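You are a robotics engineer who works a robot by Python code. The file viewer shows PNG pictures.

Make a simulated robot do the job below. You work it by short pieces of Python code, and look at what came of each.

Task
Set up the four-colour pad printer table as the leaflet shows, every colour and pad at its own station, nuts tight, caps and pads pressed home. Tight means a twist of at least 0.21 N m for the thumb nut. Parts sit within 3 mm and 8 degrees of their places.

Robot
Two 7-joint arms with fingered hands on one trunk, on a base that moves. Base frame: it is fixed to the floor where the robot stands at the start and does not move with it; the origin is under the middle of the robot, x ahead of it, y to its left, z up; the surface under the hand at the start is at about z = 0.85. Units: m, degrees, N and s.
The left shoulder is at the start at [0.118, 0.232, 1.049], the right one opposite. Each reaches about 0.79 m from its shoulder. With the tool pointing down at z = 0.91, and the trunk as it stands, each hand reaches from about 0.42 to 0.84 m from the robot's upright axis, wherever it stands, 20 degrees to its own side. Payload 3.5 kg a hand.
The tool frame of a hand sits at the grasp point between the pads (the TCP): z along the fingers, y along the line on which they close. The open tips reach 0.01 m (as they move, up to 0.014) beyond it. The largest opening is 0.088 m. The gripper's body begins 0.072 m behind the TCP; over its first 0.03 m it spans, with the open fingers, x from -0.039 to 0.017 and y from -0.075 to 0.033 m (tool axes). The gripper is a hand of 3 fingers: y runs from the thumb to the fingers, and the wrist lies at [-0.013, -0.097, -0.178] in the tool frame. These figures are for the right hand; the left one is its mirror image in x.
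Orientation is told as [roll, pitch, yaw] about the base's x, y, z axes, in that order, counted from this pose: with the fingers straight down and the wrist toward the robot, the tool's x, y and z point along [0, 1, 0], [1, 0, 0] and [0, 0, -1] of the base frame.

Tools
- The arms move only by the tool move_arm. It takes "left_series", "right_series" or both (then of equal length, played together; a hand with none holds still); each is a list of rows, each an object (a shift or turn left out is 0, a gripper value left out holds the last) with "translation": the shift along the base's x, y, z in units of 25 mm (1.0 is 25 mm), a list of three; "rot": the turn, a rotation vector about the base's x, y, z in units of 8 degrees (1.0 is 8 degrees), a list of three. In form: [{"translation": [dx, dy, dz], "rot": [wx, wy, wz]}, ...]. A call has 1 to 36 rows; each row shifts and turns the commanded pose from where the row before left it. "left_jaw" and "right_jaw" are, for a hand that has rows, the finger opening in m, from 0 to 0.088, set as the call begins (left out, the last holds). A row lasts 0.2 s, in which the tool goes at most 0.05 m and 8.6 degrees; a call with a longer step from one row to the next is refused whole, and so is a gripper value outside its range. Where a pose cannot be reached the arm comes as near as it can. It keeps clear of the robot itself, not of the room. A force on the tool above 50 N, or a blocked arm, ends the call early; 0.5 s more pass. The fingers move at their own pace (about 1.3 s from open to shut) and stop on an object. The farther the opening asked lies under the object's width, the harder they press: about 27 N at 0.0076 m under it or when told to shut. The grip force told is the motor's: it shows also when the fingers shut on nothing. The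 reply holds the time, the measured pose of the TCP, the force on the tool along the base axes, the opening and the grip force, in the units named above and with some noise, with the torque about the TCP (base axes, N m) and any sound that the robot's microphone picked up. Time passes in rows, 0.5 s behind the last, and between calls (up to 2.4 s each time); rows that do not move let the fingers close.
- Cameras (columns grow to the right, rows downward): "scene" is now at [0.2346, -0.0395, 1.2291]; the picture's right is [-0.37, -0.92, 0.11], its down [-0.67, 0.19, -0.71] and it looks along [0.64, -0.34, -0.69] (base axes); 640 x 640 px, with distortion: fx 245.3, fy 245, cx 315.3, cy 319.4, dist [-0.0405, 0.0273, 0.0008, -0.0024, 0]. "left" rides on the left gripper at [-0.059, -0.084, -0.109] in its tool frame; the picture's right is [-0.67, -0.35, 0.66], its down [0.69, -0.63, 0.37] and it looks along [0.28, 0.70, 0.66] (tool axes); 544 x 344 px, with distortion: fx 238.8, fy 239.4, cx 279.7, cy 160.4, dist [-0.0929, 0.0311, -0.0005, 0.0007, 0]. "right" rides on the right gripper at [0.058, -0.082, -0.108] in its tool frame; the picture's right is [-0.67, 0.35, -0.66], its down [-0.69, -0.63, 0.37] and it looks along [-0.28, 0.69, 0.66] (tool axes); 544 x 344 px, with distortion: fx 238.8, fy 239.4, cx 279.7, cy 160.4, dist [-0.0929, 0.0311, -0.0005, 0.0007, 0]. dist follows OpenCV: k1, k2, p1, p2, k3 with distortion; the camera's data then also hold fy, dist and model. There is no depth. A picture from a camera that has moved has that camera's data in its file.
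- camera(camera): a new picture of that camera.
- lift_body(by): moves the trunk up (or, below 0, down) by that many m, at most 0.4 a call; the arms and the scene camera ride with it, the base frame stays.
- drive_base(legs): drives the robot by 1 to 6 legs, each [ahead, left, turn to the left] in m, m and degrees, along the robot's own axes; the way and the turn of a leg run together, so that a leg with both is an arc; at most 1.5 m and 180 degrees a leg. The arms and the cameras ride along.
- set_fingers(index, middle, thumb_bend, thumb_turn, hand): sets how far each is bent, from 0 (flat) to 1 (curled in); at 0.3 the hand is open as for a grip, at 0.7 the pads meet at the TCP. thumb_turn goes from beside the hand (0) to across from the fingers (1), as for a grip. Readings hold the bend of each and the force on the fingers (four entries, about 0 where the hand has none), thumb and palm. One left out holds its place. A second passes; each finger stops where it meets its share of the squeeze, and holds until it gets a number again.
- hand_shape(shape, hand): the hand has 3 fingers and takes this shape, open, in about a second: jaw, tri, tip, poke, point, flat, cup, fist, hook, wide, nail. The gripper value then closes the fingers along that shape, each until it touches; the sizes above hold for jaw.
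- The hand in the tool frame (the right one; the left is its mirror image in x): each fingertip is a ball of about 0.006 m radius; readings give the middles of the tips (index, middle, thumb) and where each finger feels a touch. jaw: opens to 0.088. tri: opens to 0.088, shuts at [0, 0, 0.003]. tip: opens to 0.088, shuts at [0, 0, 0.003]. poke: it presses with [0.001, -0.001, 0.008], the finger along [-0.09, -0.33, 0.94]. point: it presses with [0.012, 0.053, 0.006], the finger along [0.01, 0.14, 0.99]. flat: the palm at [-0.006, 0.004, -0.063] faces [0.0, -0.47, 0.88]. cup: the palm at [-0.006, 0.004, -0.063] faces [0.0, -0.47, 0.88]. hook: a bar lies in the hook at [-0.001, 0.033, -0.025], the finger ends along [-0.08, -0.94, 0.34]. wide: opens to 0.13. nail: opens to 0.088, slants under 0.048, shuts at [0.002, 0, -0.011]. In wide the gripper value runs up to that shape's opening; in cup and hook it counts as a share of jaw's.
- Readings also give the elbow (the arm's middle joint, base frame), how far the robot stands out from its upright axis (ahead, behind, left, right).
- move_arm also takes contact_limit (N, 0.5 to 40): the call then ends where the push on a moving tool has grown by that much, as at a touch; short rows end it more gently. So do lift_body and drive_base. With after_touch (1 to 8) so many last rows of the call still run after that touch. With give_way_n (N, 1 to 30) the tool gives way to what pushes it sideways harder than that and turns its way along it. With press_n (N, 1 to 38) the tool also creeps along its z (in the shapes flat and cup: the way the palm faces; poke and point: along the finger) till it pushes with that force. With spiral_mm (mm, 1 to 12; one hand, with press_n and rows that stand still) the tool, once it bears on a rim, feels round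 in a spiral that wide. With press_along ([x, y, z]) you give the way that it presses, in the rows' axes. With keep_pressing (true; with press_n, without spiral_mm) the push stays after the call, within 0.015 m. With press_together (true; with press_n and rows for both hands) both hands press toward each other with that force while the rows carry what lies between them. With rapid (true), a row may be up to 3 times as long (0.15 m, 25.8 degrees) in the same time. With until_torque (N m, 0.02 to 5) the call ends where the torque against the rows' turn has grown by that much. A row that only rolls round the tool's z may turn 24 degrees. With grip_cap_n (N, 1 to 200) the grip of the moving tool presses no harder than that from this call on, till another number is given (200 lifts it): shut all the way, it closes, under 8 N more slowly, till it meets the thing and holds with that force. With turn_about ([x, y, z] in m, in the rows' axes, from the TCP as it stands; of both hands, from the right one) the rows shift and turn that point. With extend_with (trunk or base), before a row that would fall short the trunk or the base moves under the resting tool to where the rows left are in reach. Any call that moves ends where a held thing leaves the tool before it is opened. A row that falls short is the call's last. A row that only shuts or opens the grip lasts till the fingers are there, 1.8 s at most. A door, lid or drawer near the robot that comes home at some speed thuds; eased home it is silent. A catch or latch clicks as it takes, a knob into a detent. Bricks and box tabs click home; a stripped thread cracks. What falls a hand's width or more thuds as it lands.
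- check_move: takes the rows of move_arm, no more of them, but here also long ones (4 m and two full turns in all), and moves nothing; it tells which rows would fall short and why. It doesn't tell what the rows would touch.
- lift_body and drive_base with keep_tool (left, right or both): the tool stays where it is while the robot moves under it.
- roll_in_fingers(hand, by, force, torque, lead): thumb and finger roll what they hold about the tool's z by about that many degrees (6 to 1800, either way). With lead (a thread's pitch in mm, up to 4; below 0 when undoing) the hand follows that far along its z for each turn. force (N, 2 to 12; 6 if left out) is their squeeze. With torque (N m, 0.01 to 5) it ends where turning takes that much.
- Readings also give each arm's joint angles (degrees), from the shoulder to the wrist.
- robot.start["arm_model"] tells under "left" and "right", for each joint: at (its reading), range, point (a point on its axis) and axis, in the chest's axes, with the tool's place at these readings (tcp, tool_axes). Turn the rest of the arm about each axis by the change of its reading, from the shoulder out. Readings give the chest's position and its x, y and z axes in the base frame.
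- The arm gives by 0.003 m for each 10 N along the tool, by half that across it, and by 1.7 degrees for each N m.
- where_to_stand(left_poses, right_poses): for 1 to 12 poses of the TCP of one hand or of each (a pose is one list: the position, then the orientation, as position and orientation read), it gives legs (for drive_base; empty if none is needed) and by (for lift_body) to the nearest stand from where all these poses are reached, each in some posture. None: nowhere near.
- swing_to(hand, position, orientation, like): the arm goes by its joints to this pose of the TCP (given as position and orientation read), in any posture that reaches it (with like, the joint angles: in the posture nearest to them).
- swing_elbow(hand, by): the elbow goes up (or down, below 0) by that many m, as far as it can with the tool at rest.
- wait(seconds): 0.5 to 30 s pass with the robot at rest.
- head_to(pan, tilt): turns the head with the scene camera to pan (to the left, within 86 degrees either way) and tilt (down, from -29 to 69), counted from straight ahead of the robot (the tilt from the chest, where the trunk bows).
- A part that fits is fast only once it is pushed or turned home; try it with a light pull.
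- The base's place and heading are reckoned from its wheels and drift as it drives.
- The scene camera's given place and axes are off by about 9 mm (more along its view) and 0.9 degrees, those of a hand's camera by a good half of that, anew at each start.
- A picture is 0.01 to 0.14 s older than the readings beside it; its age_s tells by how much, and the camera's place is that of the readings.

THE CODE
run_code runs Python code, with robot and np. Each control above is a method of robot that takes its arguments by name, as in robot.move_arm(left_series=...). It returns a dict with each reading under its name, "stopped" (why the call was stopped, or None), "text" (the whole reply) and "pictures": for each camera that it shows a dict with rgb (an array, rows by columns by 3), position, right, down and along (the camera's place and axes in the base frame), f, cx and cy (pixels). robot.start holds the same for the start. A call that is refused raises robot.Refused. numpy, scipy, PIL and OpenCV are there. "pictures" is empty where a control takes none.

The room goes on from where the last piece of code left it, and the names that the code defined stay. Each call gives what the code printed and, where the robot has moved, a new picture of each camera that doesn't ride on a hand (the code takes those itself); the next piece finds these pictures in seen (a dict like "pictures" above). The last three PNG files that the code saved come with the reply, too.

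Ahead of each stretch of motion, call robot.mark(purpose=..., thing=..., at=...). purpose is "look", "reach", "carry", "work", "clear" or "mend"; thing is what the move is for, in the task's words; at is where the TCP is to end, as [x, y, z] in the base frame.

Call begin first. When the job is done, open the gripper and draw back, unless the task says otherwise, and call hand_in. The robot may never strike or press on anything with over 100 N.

Request:
begin()

```text
The code runs in /workdir/runs/start0.
time_s: 0.0
left_position: [0.4917, 0.2693, 1.1508]
left_orientation: [0.0, 0.0, 0.1]
left_contact_force: [0.5, 0.2, -0.2]
left_wrist_torque: [0.02, -0.02, 0.01]
left_width: 0.0876
left_finger_force: 0.0
left_shape: jaw
left_bend: [0.3, 0.3, 0.3, 0.97]
left_finger forces: [0.1, 0.1, 0.0, 0.0, 0.0, 0.1]
left_fingertips: [[-0.0047, 0.049, 0.0022], [0.0089, 0.0494, 0.0028], [-0.0003, -0.0503, 0.0012]]
left_joint angles: [115.1, 87.0, -47.5, 107.2, 137.7, -125.9, 93.4]
left_elbow: [0.2593, 0.4734, 1.1644]
right_position: [0.4221, -0.2007, 1.1735]
right_orientation: [0.1, 0.1, -0.1]
right_contact_force: [0.1, -0.5, 0.1]
right_wrist_torque: [0.02, -0.03, 0.03]
right_width: 0.0876
right_finger_force: 0.0
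right_shape: jaw
right_bend: [0.3, 0.3, 0.3, 0.97]
right_finger forces: [0.1, 0.0, 0.0, 0.0, 0.0, 0.0]
right_fingertips: [[0.005, 0.0491, 0.0021], [-0.0094, 0.0502, 0.0027], [0.0004, -0.0506, 0.001]]
right_joint angles: [138.7, 84.6, -63.2, 115.6, -121.7, 128.2, -161.0]
right_elbow: [0.2487, -0.4517, 1.2129]
trunk travel left (down, up): [-0.125, 0.33]
robot x, y, heading: [0.0028, 0.0023, 0.1]
stands out: [0.556, 0.238, 0.544, 0.518]
chest position: [0.0581, -0.0003, 1.0376]
chest axes: [[0.9586, -0.0001, -0.2849], [0.0, 1.0, -0.0002], [0.2849, 0.0002, 0.9586]]
head pan, tilt: [-22.9, 28.7]
at 0 s; pictures: scene
```

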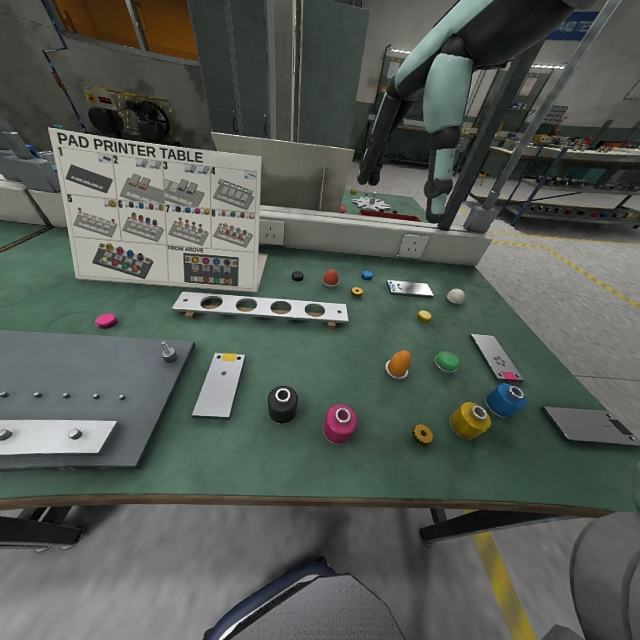

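```python
from PIL import Image
import cv2, json
print(robot.start.keys())
p=robot.start['pictures']['scene']
print({k:(v if k!='rgb' else v.shape) for k,v in p.items()})
print(robot.start['arm_model'])
def crop(p,box,s,name):
    im=Image.fromarray(p['rgb'] if isinstance(p,dict) else p).crop(box)
    im=im.resize((int(im.width*s),int(im.height*s)),Image.LANCZOS); im.save(name)
crop(p,(40,115,280,300),5,'leaf.png')
crop(p,(160,240,640,480),3,'parts.png')
```

```text
dict_keys(['stopped', 'text', 'time_s', 'left_position', 'left_orientation', 'left_contact_force', 'left_wrist_torque', 'left_width', 'left_finger_force', 'left_shape', 'left_bend', 'left_finger forces', 'left_fingertips', 'left_joint angles', 'left_elbow', 'right_position', 'right_orientation', 'right_contact_force', 'right_wrist_torque', 'right_width', 'right_finger_force', 'right_shape', 'right_bend', 'right_finger forces', 'right_fingertips', 'right_joint angles', 'right_elbow', 'trunk travel left (down, up)', 'robot x, y, heading', 'stands out', 'chest position', 'chest axes', 'head pan, tilt', 'pictures', 'arm_model'])
{'position': array([ 0.2346, -0.0395,  1.2291]), 'right': array([-0.3725, -0.9214,  0.1109]), 'down': array([-0.674 ,  0.1865, -0.7148]), 'along': array([ 0.6379, -0.341 , -0.6905]), 'f': 245.3, 'cx': 315.3, 'cy': 319.4, 'fy': 245.0, 'dist': array([-0.0405,  0.0273,  0.0008, -0.0024,  0.    ]), 'model': 'radial', 'age_s': 0.112, 'rgb': (640, 640, 3)}
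{'left': {'at': [115.14, 86.98, -47.47, 107.16, 137.66, -125.93, 93.38], 'range': [[-66.0, 170.0], [-23.0, 147.0], [-147.0, 147.0], [2.0, 144.0], [-164.0, 164.0], [-164.0, 164.0], [-172.0, 172.0]], 'point': [[0.0359, 0.1728, 0.0004], [0.0539, 0.2318, 0.0276], [0.082, 0.3089, 0.0654], [0.1572, 0.474, 0.1766], [0.1897, 0.4255, 0.2527], [0.2342, 0.2816, 0.3757], [0.2785, 0.2817, 0.3431]], 'axis': [[0.0011, -0.9553, -0.2957], [-0.428, -0.2677, 0.8632], [-0.3111, -0.8531, -0.4188], [0.889, -0.1055, -0.4456], [-0.2292, 0.7399, -0.6325], [-0.9149, 0.0501, -0.4007], [-0.806, -0.0003, 0.5919]], 'slides': [False, False, False, False, False, False, False], 'tcp': [0.3781, 0.269, 0.2332], 'tool_axes': [[-0.0008, 1.0, -0.0006], [0.9578, 0.0009, 0.2875], [0.2874, -0.0004, -0.9578]]}, 'right': {'at': [138.67, 84.58, -63.19, 115.61, -121.7, 128.21, -160.98], 'range': [[-66.0, 170.0], [-23.0, 147.0], [-147.0, 147.0], [2.0, 144.0], [-164.0, 164.0], [-164.0, 164.0], [-172.0, 172.0]], 'point': [[0.0359, -0.1732, 0.0004], [0.049, -0.2303, 0.0337], [0.0717, -0.3023, 0.0833], [0.1307, -0.4529, 0.2215], [0.1465, -0.3853, 0.2877], [0.1609, -0.2134, 0.3774], [0.2052, -0.2134, 0.3448]], 'axis': [[-0.001, -0.9554, 0.2954], [0.7532, -0.195, -0.6282], [0.252, -0.7967, 0.5494], [-0.9463, -0.084, 0.3121], [0.0737, 0.8841, 0.4614], [0.2356, 0.8191, -0.5231], [0.8055, 0.0005, -0.5926]], 'slides': [False, False, False, False, False, False, False], 'tcp': [0.3047, -0.2006, 0.2349], 'tool_axes': [[-0.0001, 1.0, 0.0008], [0.958, -0.0002, 0.2867], [0.2867, 0.0008, -0.958]]}}
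at 0 s; pictures: leaf.png, parts.png
```

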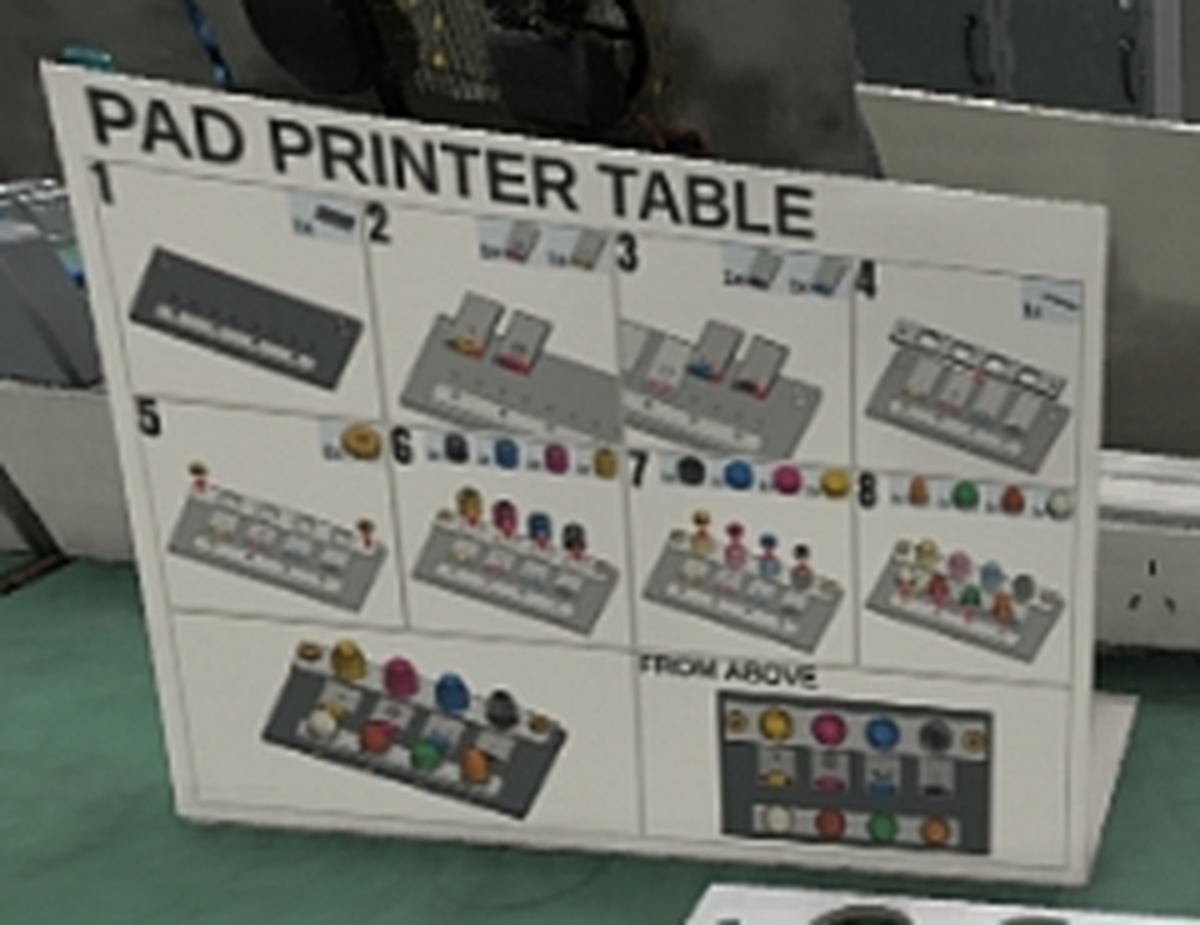

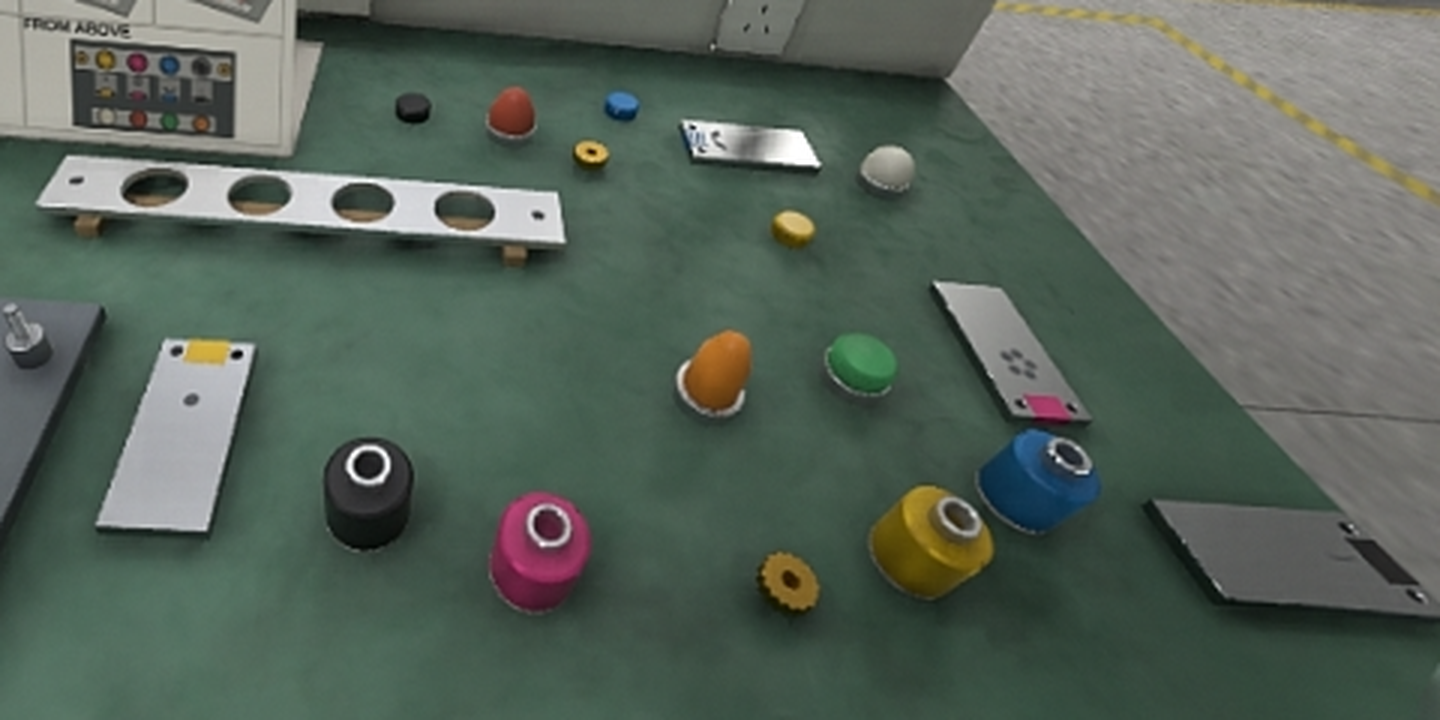

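```python
def shot(c):
    r=robot.camera(camera=c); return r['pictures'][c]
def save(p,name,s=1):
    im=Image.fromarray(p['rgb'])
    if s!=1: im=im.resize((int(im.width*s),int(im.height*s)),Image.LANCZOS)
    im.save(name)
P0=robot.start['pictures']['scene']
L0=shot('left'); R0=shot('right')
save(L0,'l.png',2); save(R0,'r.png',2)
robot.mark(purpose='look',thing='leaflet and base plate',at=[0.4221,-0.2007,1.1735])
r=robot.head_to(pan=10,tilt=35)
print(r['text'])
```

```text
time_s: 1.4
left_position: [0.4918, 0.269, 1.1511]
left_orientation: [0.0, 0.0, 0.0]
left_contact_force: [-0.4, 0.4, 0.4]
left_wrist_torque: [0.02, -0.02, 0.0]
left_width: 0.0876
left_finger_force: 0.2
left_shape: jaw
left_bend: [0.3, 0.3, 0.3, 0.97]
left_finger forces: [0.0, 0.1, 0.0, 0.0, 0.0, 0.0]
left_fingertips: [[-0.0047, 0.049, 0.0022], [0.0089, 0.0494, 0.0028], [-0.0003, -0.0503, 0.0012]]
left_joint angles: [115.3, 86.9, -47.6, 107.0, 137.8, -126.1, 93.5]
left_elbow: [0.2593, 0.4734, 1.1644]
right_position: [0.422, -0.201, 1.1731]
right_orientation: [0.1, 0.2, -0.1]
right_contact_force: [0.1, 0.3, -0.3]
right_wrist_torque: [-0.04, -0.01, -0.02]
right_width: 0.0876
right_finger_force: 0.1
right_shape: jaw
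right_bend: [0.3, 0.3, 0.3, 0.97]
right_finger forces: [0.0, 0.0, 0.0, 0.1, 0.1, 0.1]
right_fingertips: [[0.005, 0.0491, 0.0021], [-0.0094, 0.0502, 0.0027], [0.0004, -0.0506, 0.001]]
right_joint angles: [138.6, 84.6, -63.2, 115.7, -121.7, 128.2, -161.0]
right_elbow: [0.2491, -0.4524, 1.2138]
trunk travel left (down, up): [-0.125, 0.33]
robot x, y, heading: [0.0028, 0.0023, 0.1]
stands out: [0.556, 0.238, 0.544, 0.518]
chest position: [0.0581, -0.0003, 1.0376]
chest axes: [[0.9586, -0.0001, -0.2849], [0.0, 1.0, -0.0002], [0.2849, 0.0002, 0.9586]]
head pan, tilt: [10.1, 35.0]
at 1 s; pictures: scene, l.png, r.png
```

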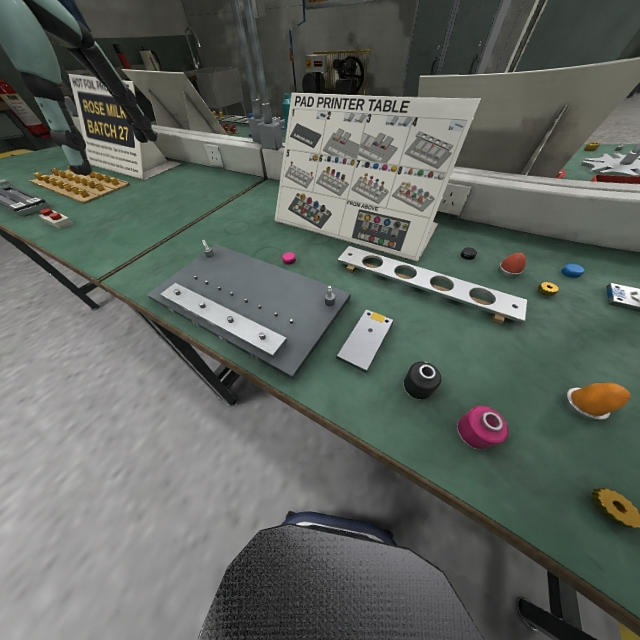

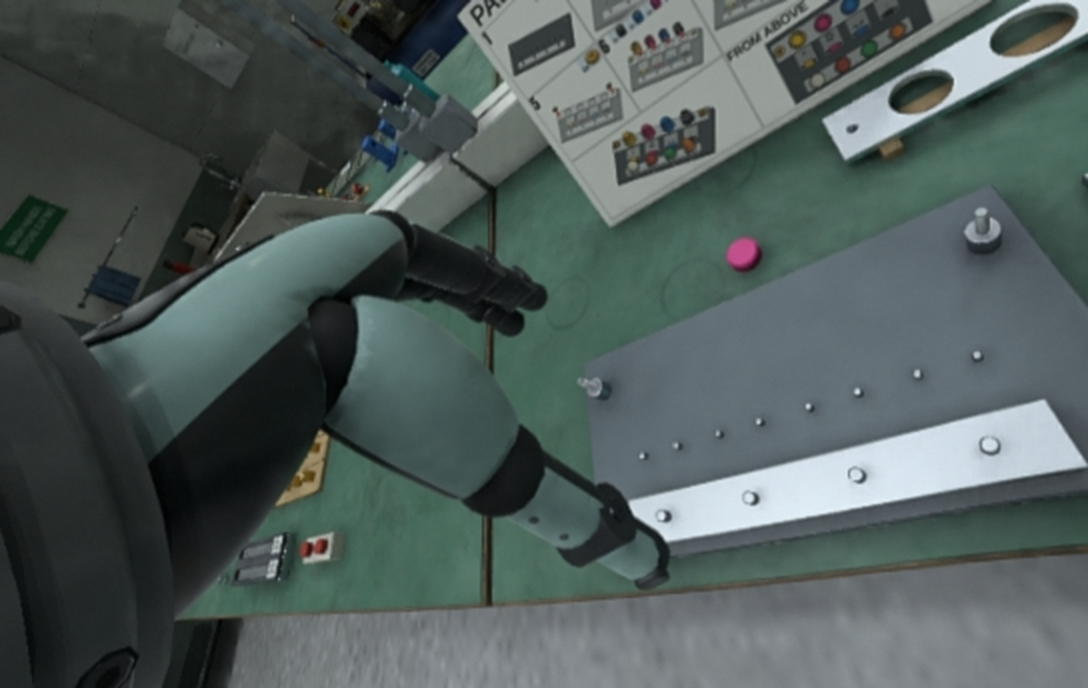

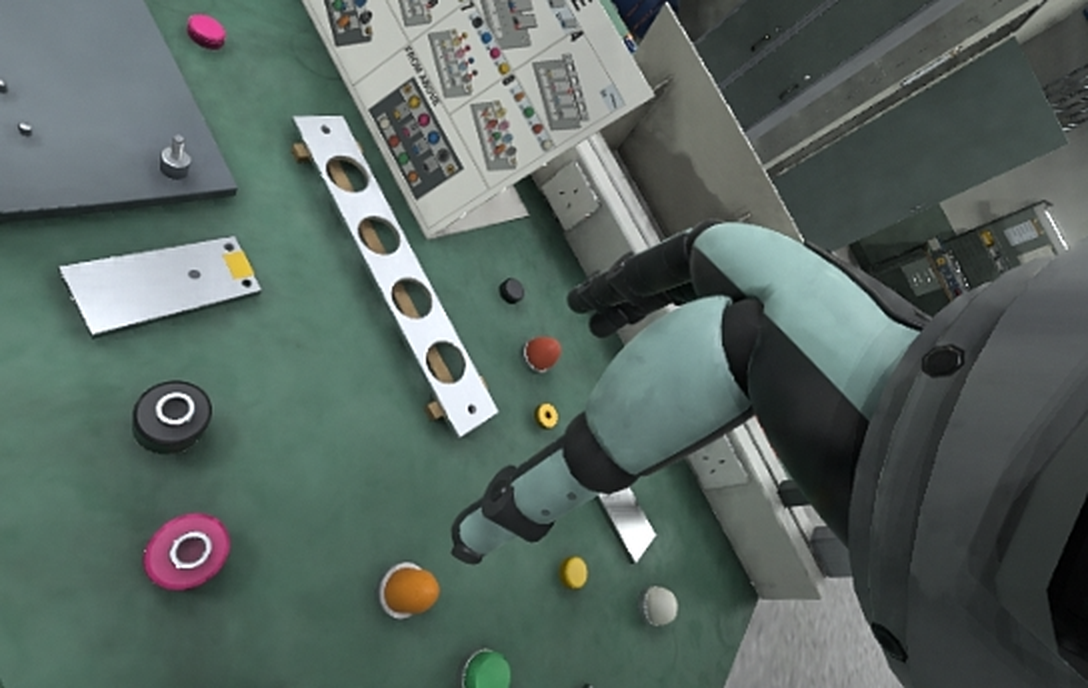

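```python
P1=seen['scene']
def K(p): return np.array([[p['f'],0,p['cx']],[0,p['fy'],p['cy']],[0,0,1.]])
def Rm(p):
    M=np.array([p['right'],p['down'],p['along']],float)
    u,s,vt=np.linalg.svd(M); return u@vt
def ray(p,uv):
    n=cv2.undistortPointsIter(np.array([[uv]],float),K(p),np.array(p['dist'],float),None,None,(3,100,1e-10))[0,0]
    d=Rm(p).T@np.array([n[0],n[1],1.]); return np.array(p['position'],float),d/np.linalg.norm(d)
def onz(p,uv,z):
    o,d=ray(p,uv); return o+d*(z-o[2])/d[2]
def proj(p,X):
    X=np.atleast_2d(np.array(X,float)); c=(X-np.array(p['position']))@Rm(p).T
    x=c[:,0]/c[:,2]; y=c[:,1]/c[:,2]; k1,k2,p1,p2,k3=p['dist']; r2=x*x+y*y
    rad=1+k1*r2+k2*r2*r2+k3*r2**3
    xd=x*rad+2*p1*x*y+p2*(r2+2*x*x); yd=y*rad+p1*(r2+2*y*y)+2*p2*x*y
    out=np.stack([p['f']*xd+p['cx'],p['fy']*yd+p['cy']],1)
    out[c[:,2]<0.01]=-1e4
    return out
def tri(obs):
    A=np.zeros((3,3));b=np.zeros(3);rs=[]
    for p,uv in obs:
        o,d=ray(p,uv);M=np.eye(3)-np.outer(d,d);A+=M;b+=M@o;rs.append((o,M))
    X=np.linalg.solve(A,b); return X,[round(float(np.linalg.norm(M@(X-o)))*1000,1) for o,M in rs]
def ortho(p,z,xr,yr,res,name=None,grid=0.05,marks=()):
    # up = +x, left = +y
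    xs=np.arange(xr[1],xr[0],-res); ys=np.arange(yr[1],yr[0],-res)
    XX,YY=np.meshgrid(xs,ys,indexing='ij')
    uv=proj(p,np.stack([XX.ravel(),YY.ravel(),np.full(XX.size,z)],1)).astype(np.float32).reshape(len(xs),len(ys),2)
    im=cv2.remap(p['rgb'],uv[...,0],uv[...,1],cv2.INTER_CUBIC).copy()
    if grid:
        for x in np.arange(np.ceil(xr[0]/grid)*grid,xr[1],grid):
            r=int(round((xr[1]-x)/res)); cv2.line(im,(0,r),(12,r),(255,255,0),1); cv2.putText(im,'%.3f'%x,(14,r+4),0,0.4,(255,255,0),1)
            for y in np.arange(np.ceil(yr[0]/grid)*grid,yr[1],grid):
                c=int(round((yr[1]-y)/res)); cv2.drawMarker(im,(c,r),(255,255,0),0,5,1)
        for y in np.arange(np.ceil(yr[0]/grid)*grid,yr[1],grid):
            c=int(round((yr[1]-y)/res)); cv2.line(im,(c,0),(c,12),(255,255,0),1); cv2.putText(im,'%.3f'%y,(c-20,24),0,0.4,(255,255,0),1)
    for m in marks:
        cv2.drawMarker(im,(int(round((yr[1]-m[1])/res)),int(round((xr[1]-m[0])/res))),(255,0,0),0,11,1)
    if name: Image.fromarray(im).save(name)
    return im
print({k:(v if k!='rgb' else v.shape) for k,v in P1.items()})
print(tri([(P0,(106,319)),(P1,(289,257)),(L0,(371.5,126.5)),(R0,(103,15))]))
print(tri([(P0,(342.5,415)),(P1,(492,421)),(R0,(95.5,275))]))
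print(tri([(P0,(283,394.5)),(P1,(427,371)),(R0,(87.5,204))]))
print(tri([(P0,(357,291)),(P1,(548,287)),(R0,(273,207.5))]))
print(tri([(P0,(193,416)),(P1,(337,356)),(R0,(30,133.5))]))
ortho(P0,0.85,(0.2,0.8),(-0.65,0.35),0.0007,'o0.png')
ortho(P1,0.85,(0.2,0.8),(-0.45,0.55),0.0007,'o1.png')
crop(P1,(265,85,490,265),6,'leaf.png')
```

```text
{'position': array([0.2341, 0.0174, 1.2176]), 'right': array([ 0.1673, -0.9847, -0.0495]), 'down': array([-0.7752, -0.1003, -0.6237]), 'along': array([ 0.6091,  0.1427, -0.7801]), 'f': 245.3, 'cx': 315.3, 'cy': 319.4, 'fy': 245.0, 'dist': array([-0.0405,  0.0273,  0.0008, -0.0024,  0.    ]), 'model': 'radial', 'age_s': 0.123, 'rgb': (640, 640, 3)}
(array([0.71898135, 0.18093431, 0.84199592]), [8.4, 4.7, 7.4, 5.9])
(array([ 0.35843679, -0.17029435,  0.88767419]), [5.7, 2.6, 7.4])
(array([ 0.42006598, -0.09892786,  0.88329655]), [5.6, 2.3, 6.4])
(array([ 0.65857509, -0.37221111,  0.85289647]), [5.0, 3.6, 1.7])
(array([0.4616089 , 0.03892151, 0.82338854]), [6.8, 3.4, 7.4])
at 1 s; pictures: o0.png, o1.png, leaf.png
```

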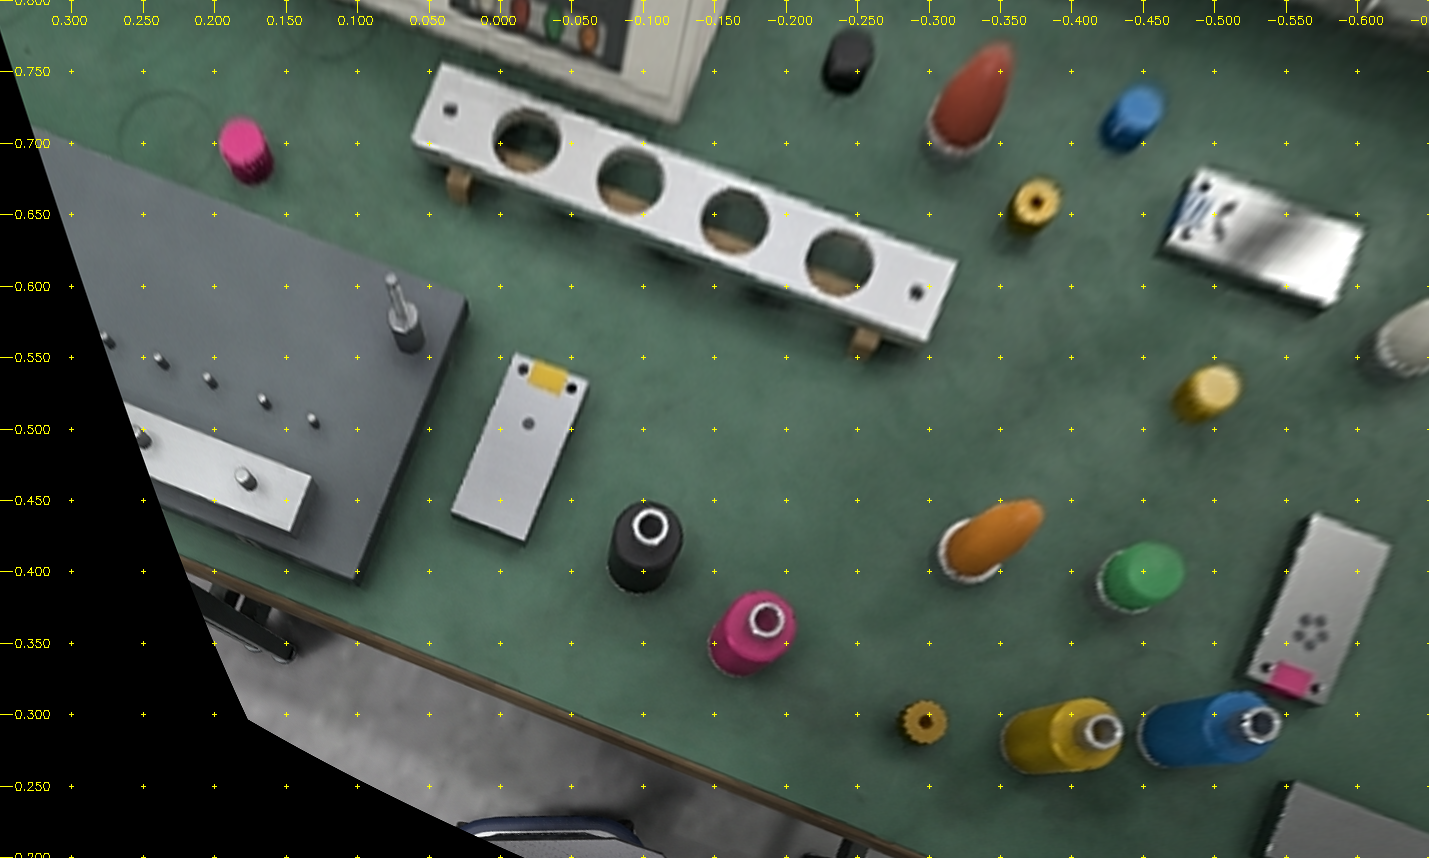

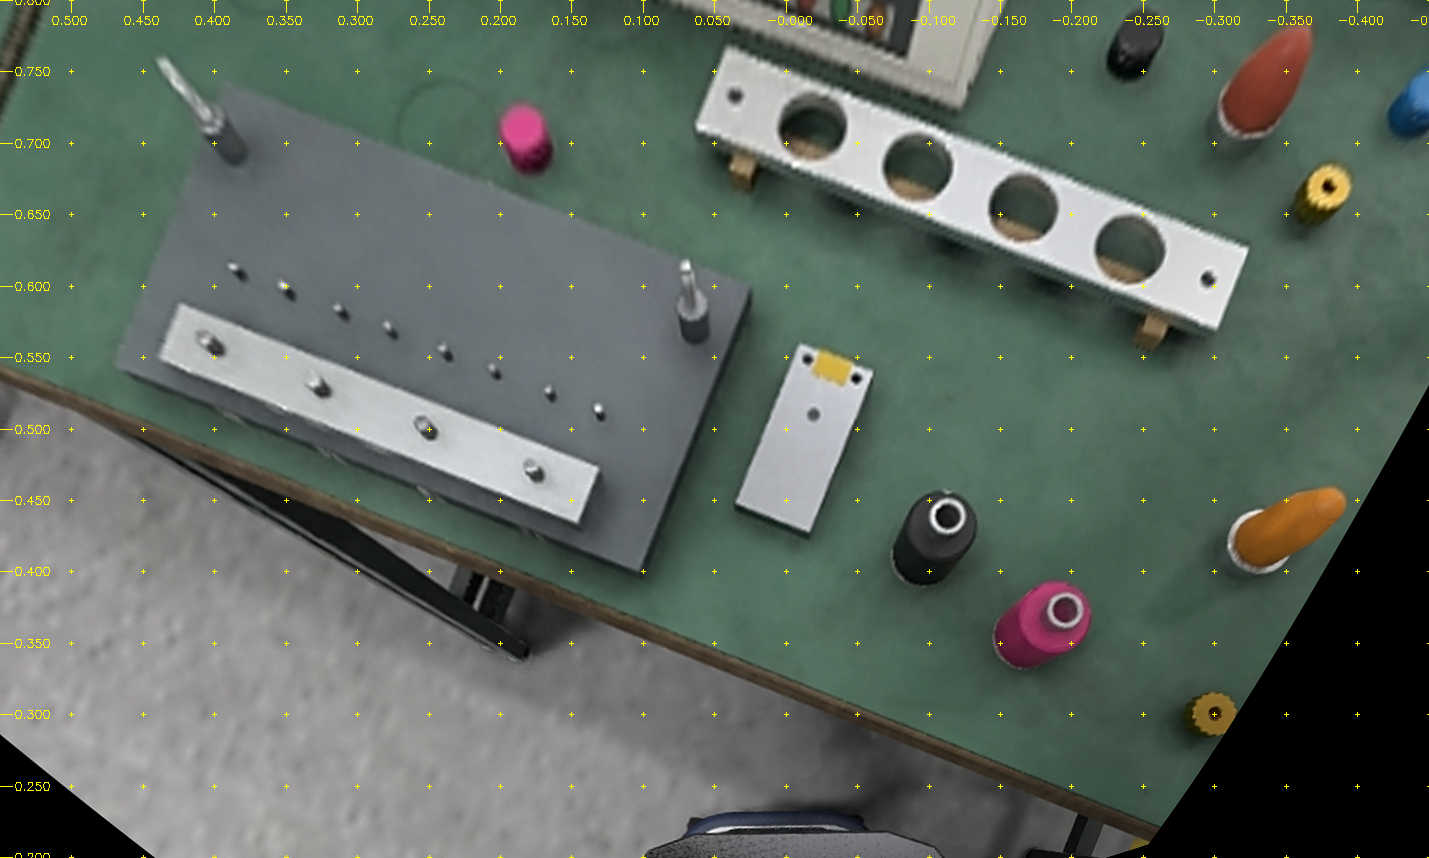

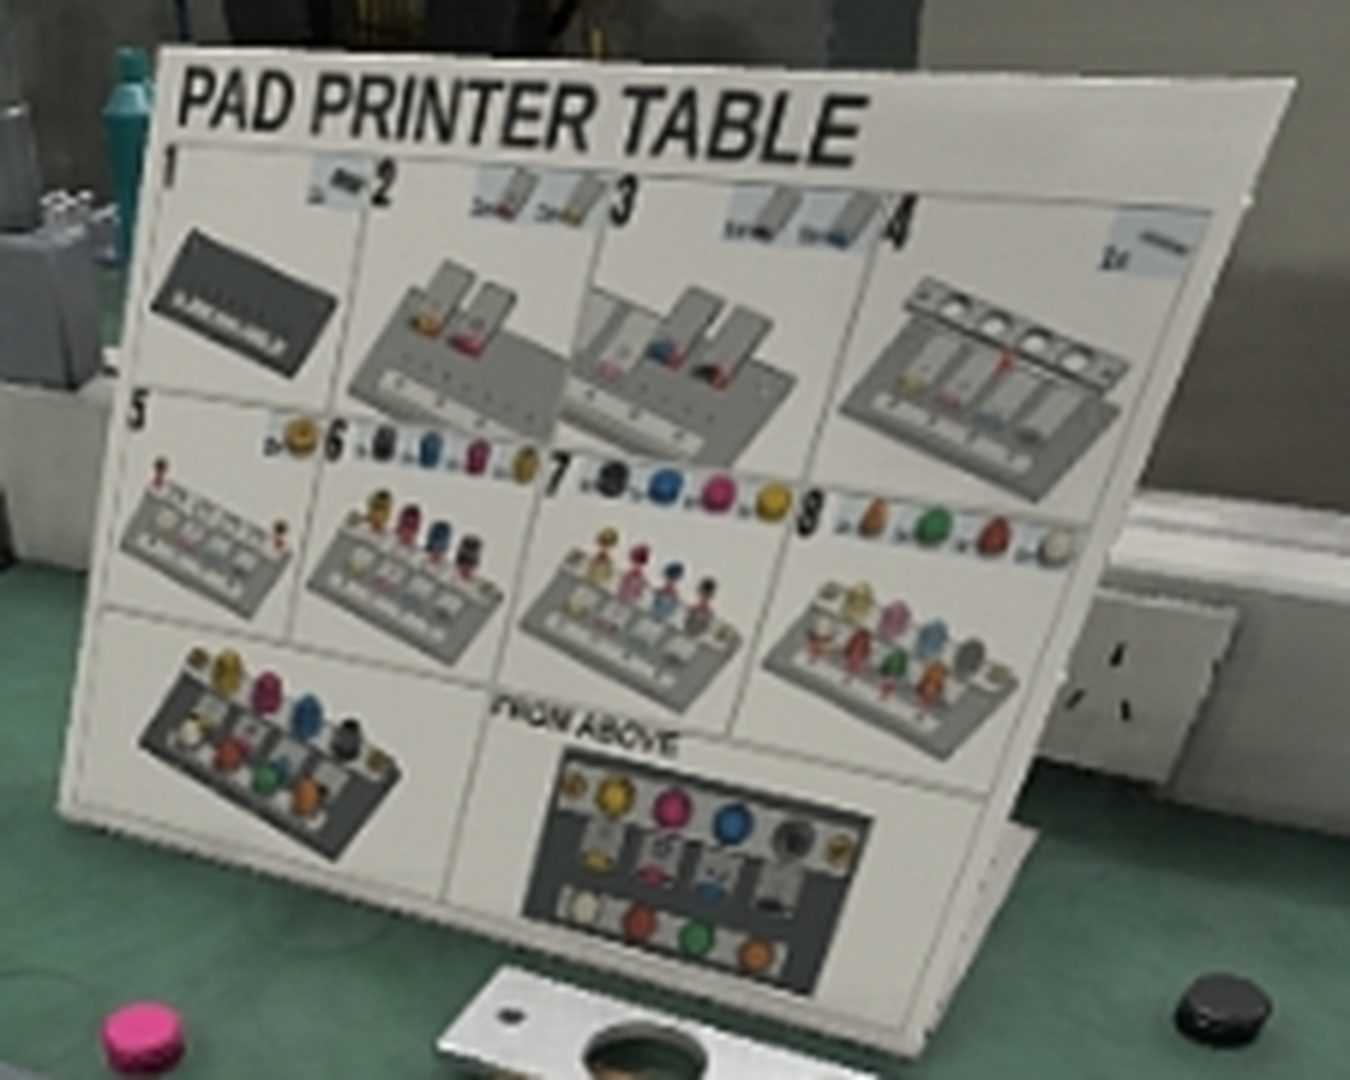

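```python
import time
def avg(c,n=6):
    ps=[shot(c) for _ in range(n)]
    p=dict(ps[0]); p['rgb']=np.clip(np.mean([q['rgb'].astype(float) for q in ps],0)+0.5,0,255).astype(np.uint8)
    for k in ['position','right','down','along']: p[k]=np.mean([q[k] for q in ps],0)
    p['sd']=np.std([q['position'] for q in ps],0),np.std([q['along'] for q in ps],0)
    return p
t=time.time()
P1=avg('scene'); L0=avg('left'); R0=avg('right')
print(time.time()-t,P1['sd'],L0['sd'],R0['sd'])
r=robot.camera(camera='scene'); print(r['text'])
crop(P1,(140,230,400,390),6,'a.png')
crop(L0,(280,0,544,300),5,'b.png')
crop(R0,(0,0,280,240),5,'c.png')
```

```text
11.034497261047363 (array([0., 0., 0.]), array([1.11022302e-16, 2.77555756e-17, 0.00000000e+00])) (array([0.00000000e+00, 2.77555756e-17, 0.00000000e+00]), array([0., 0., 0.])) (array([0., 0., 0.]), array([1.11022302e-16, 0.00000000e+00, 0.00000000e+00]))
taken
at 1 s; pictures: a.png, b.png, c.png
```

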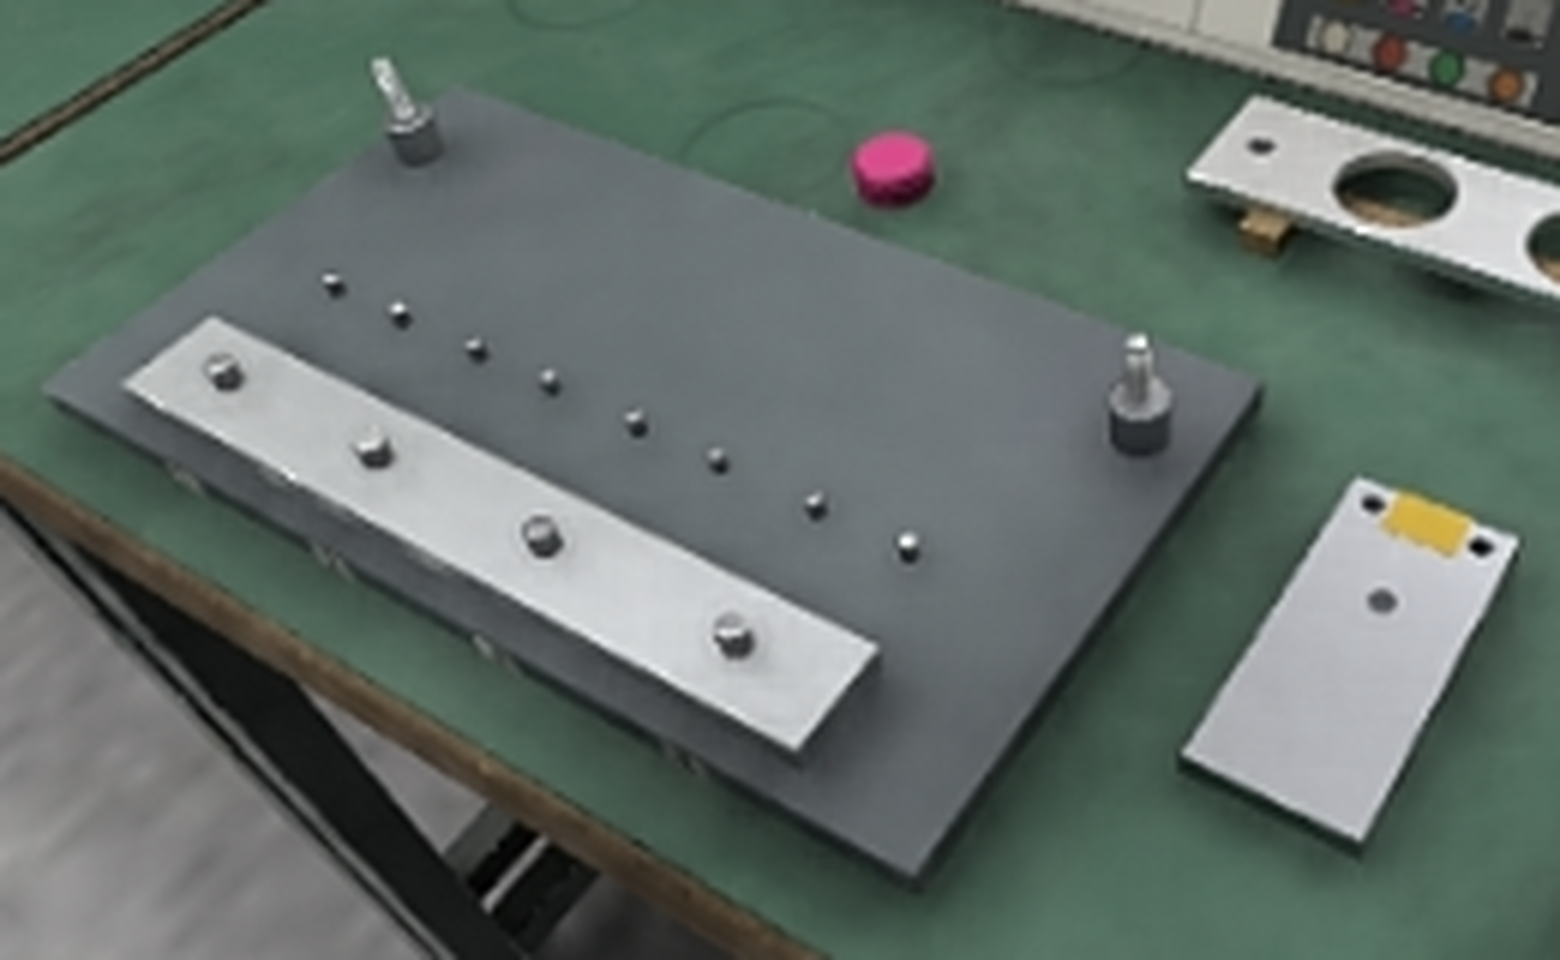

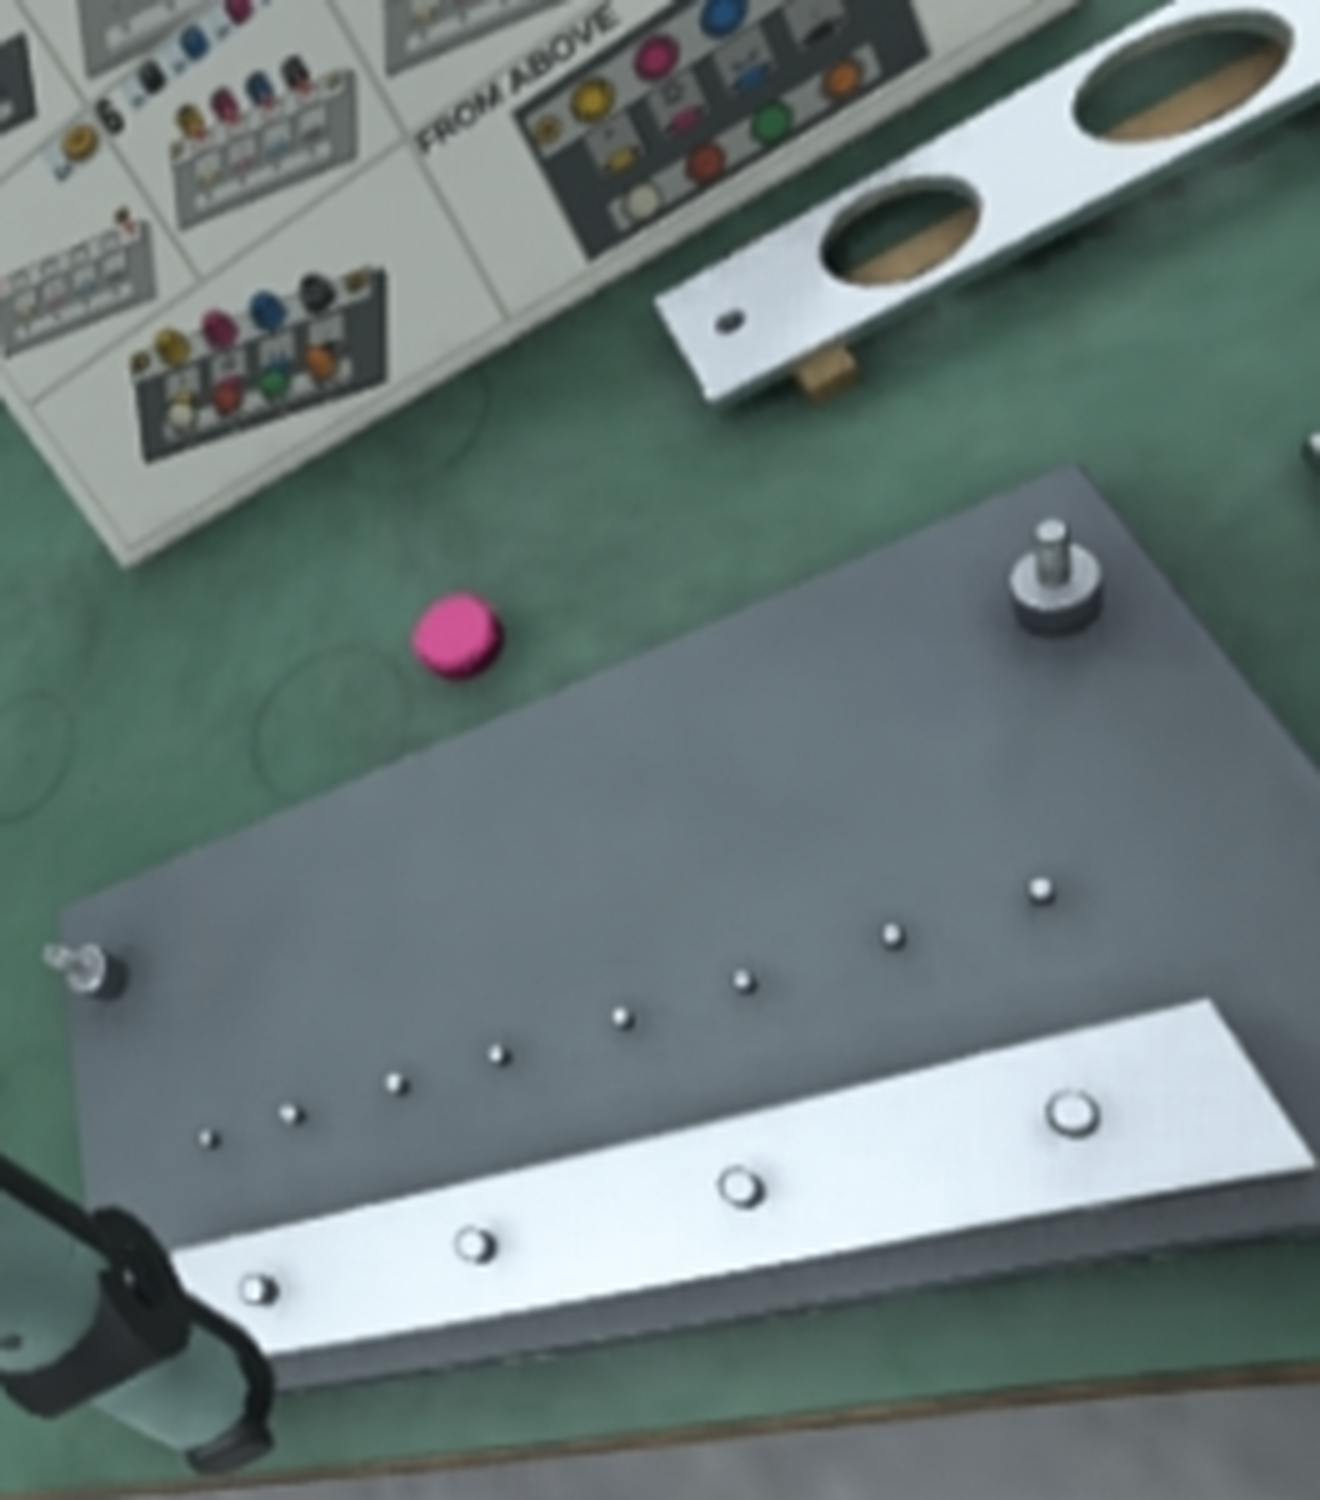

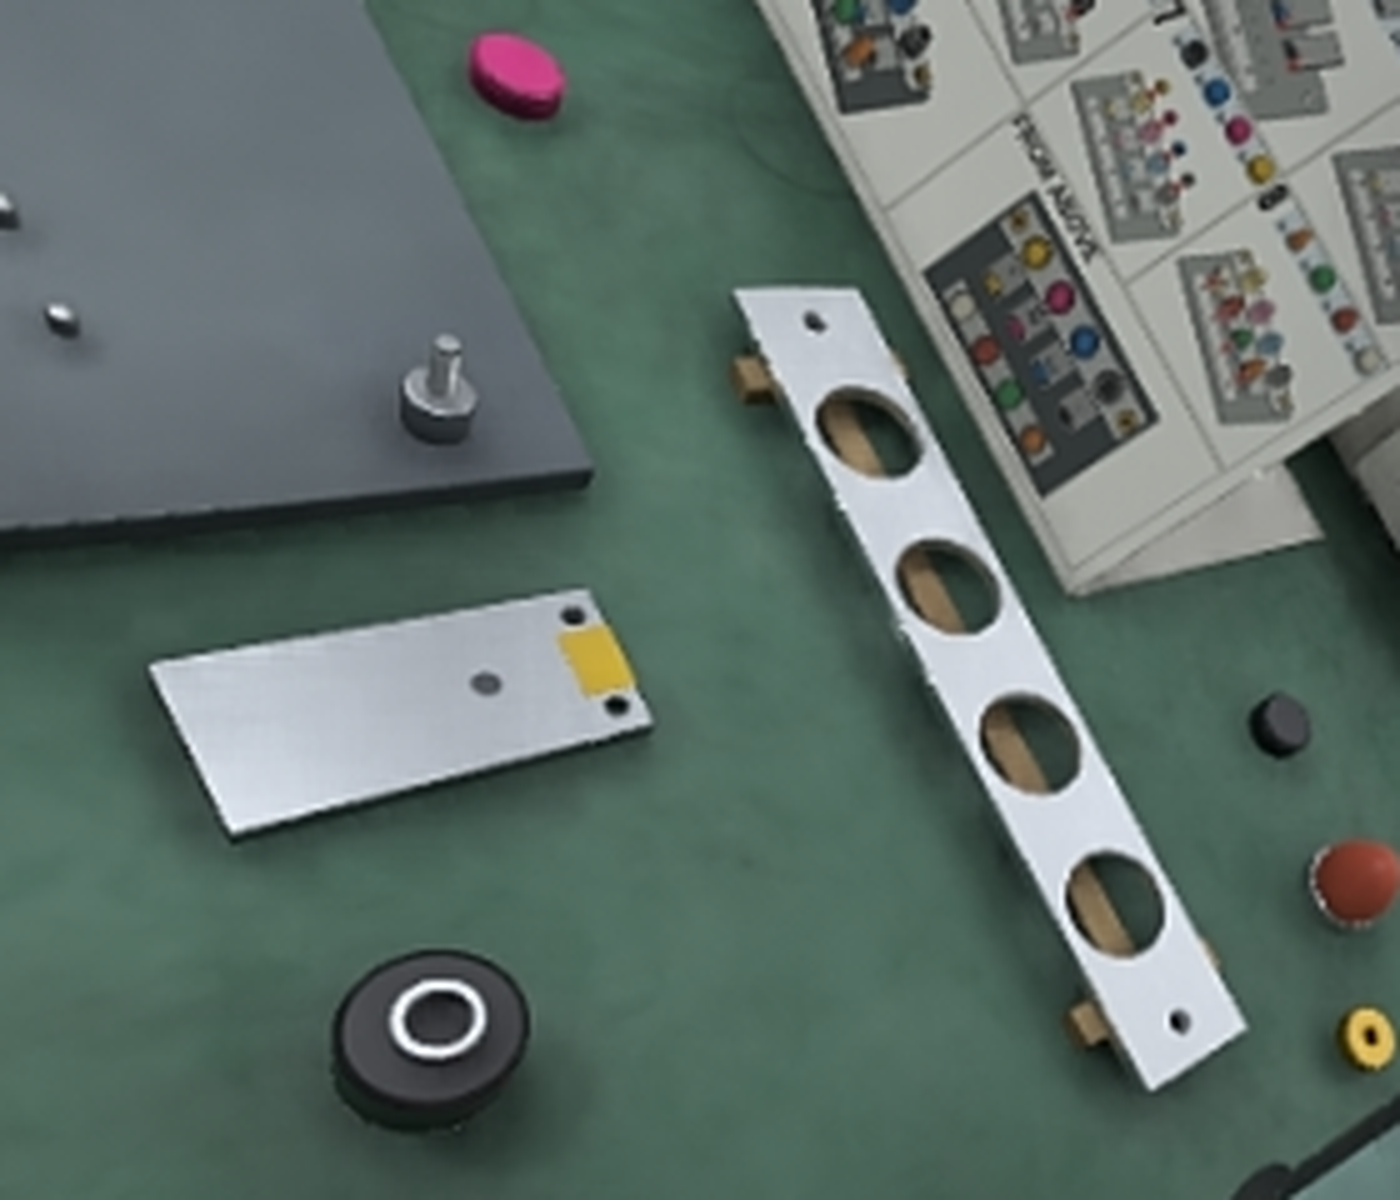

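```python
crop(P0,(0,280,260,480),6,'a.png')
crop(P0,(250,250,510,450),6,'b.png')
crop(P1,(330,230,640,460),5,'c.png')
```

```text
at 1 s; pictures: a.png, b.png, c.png
```

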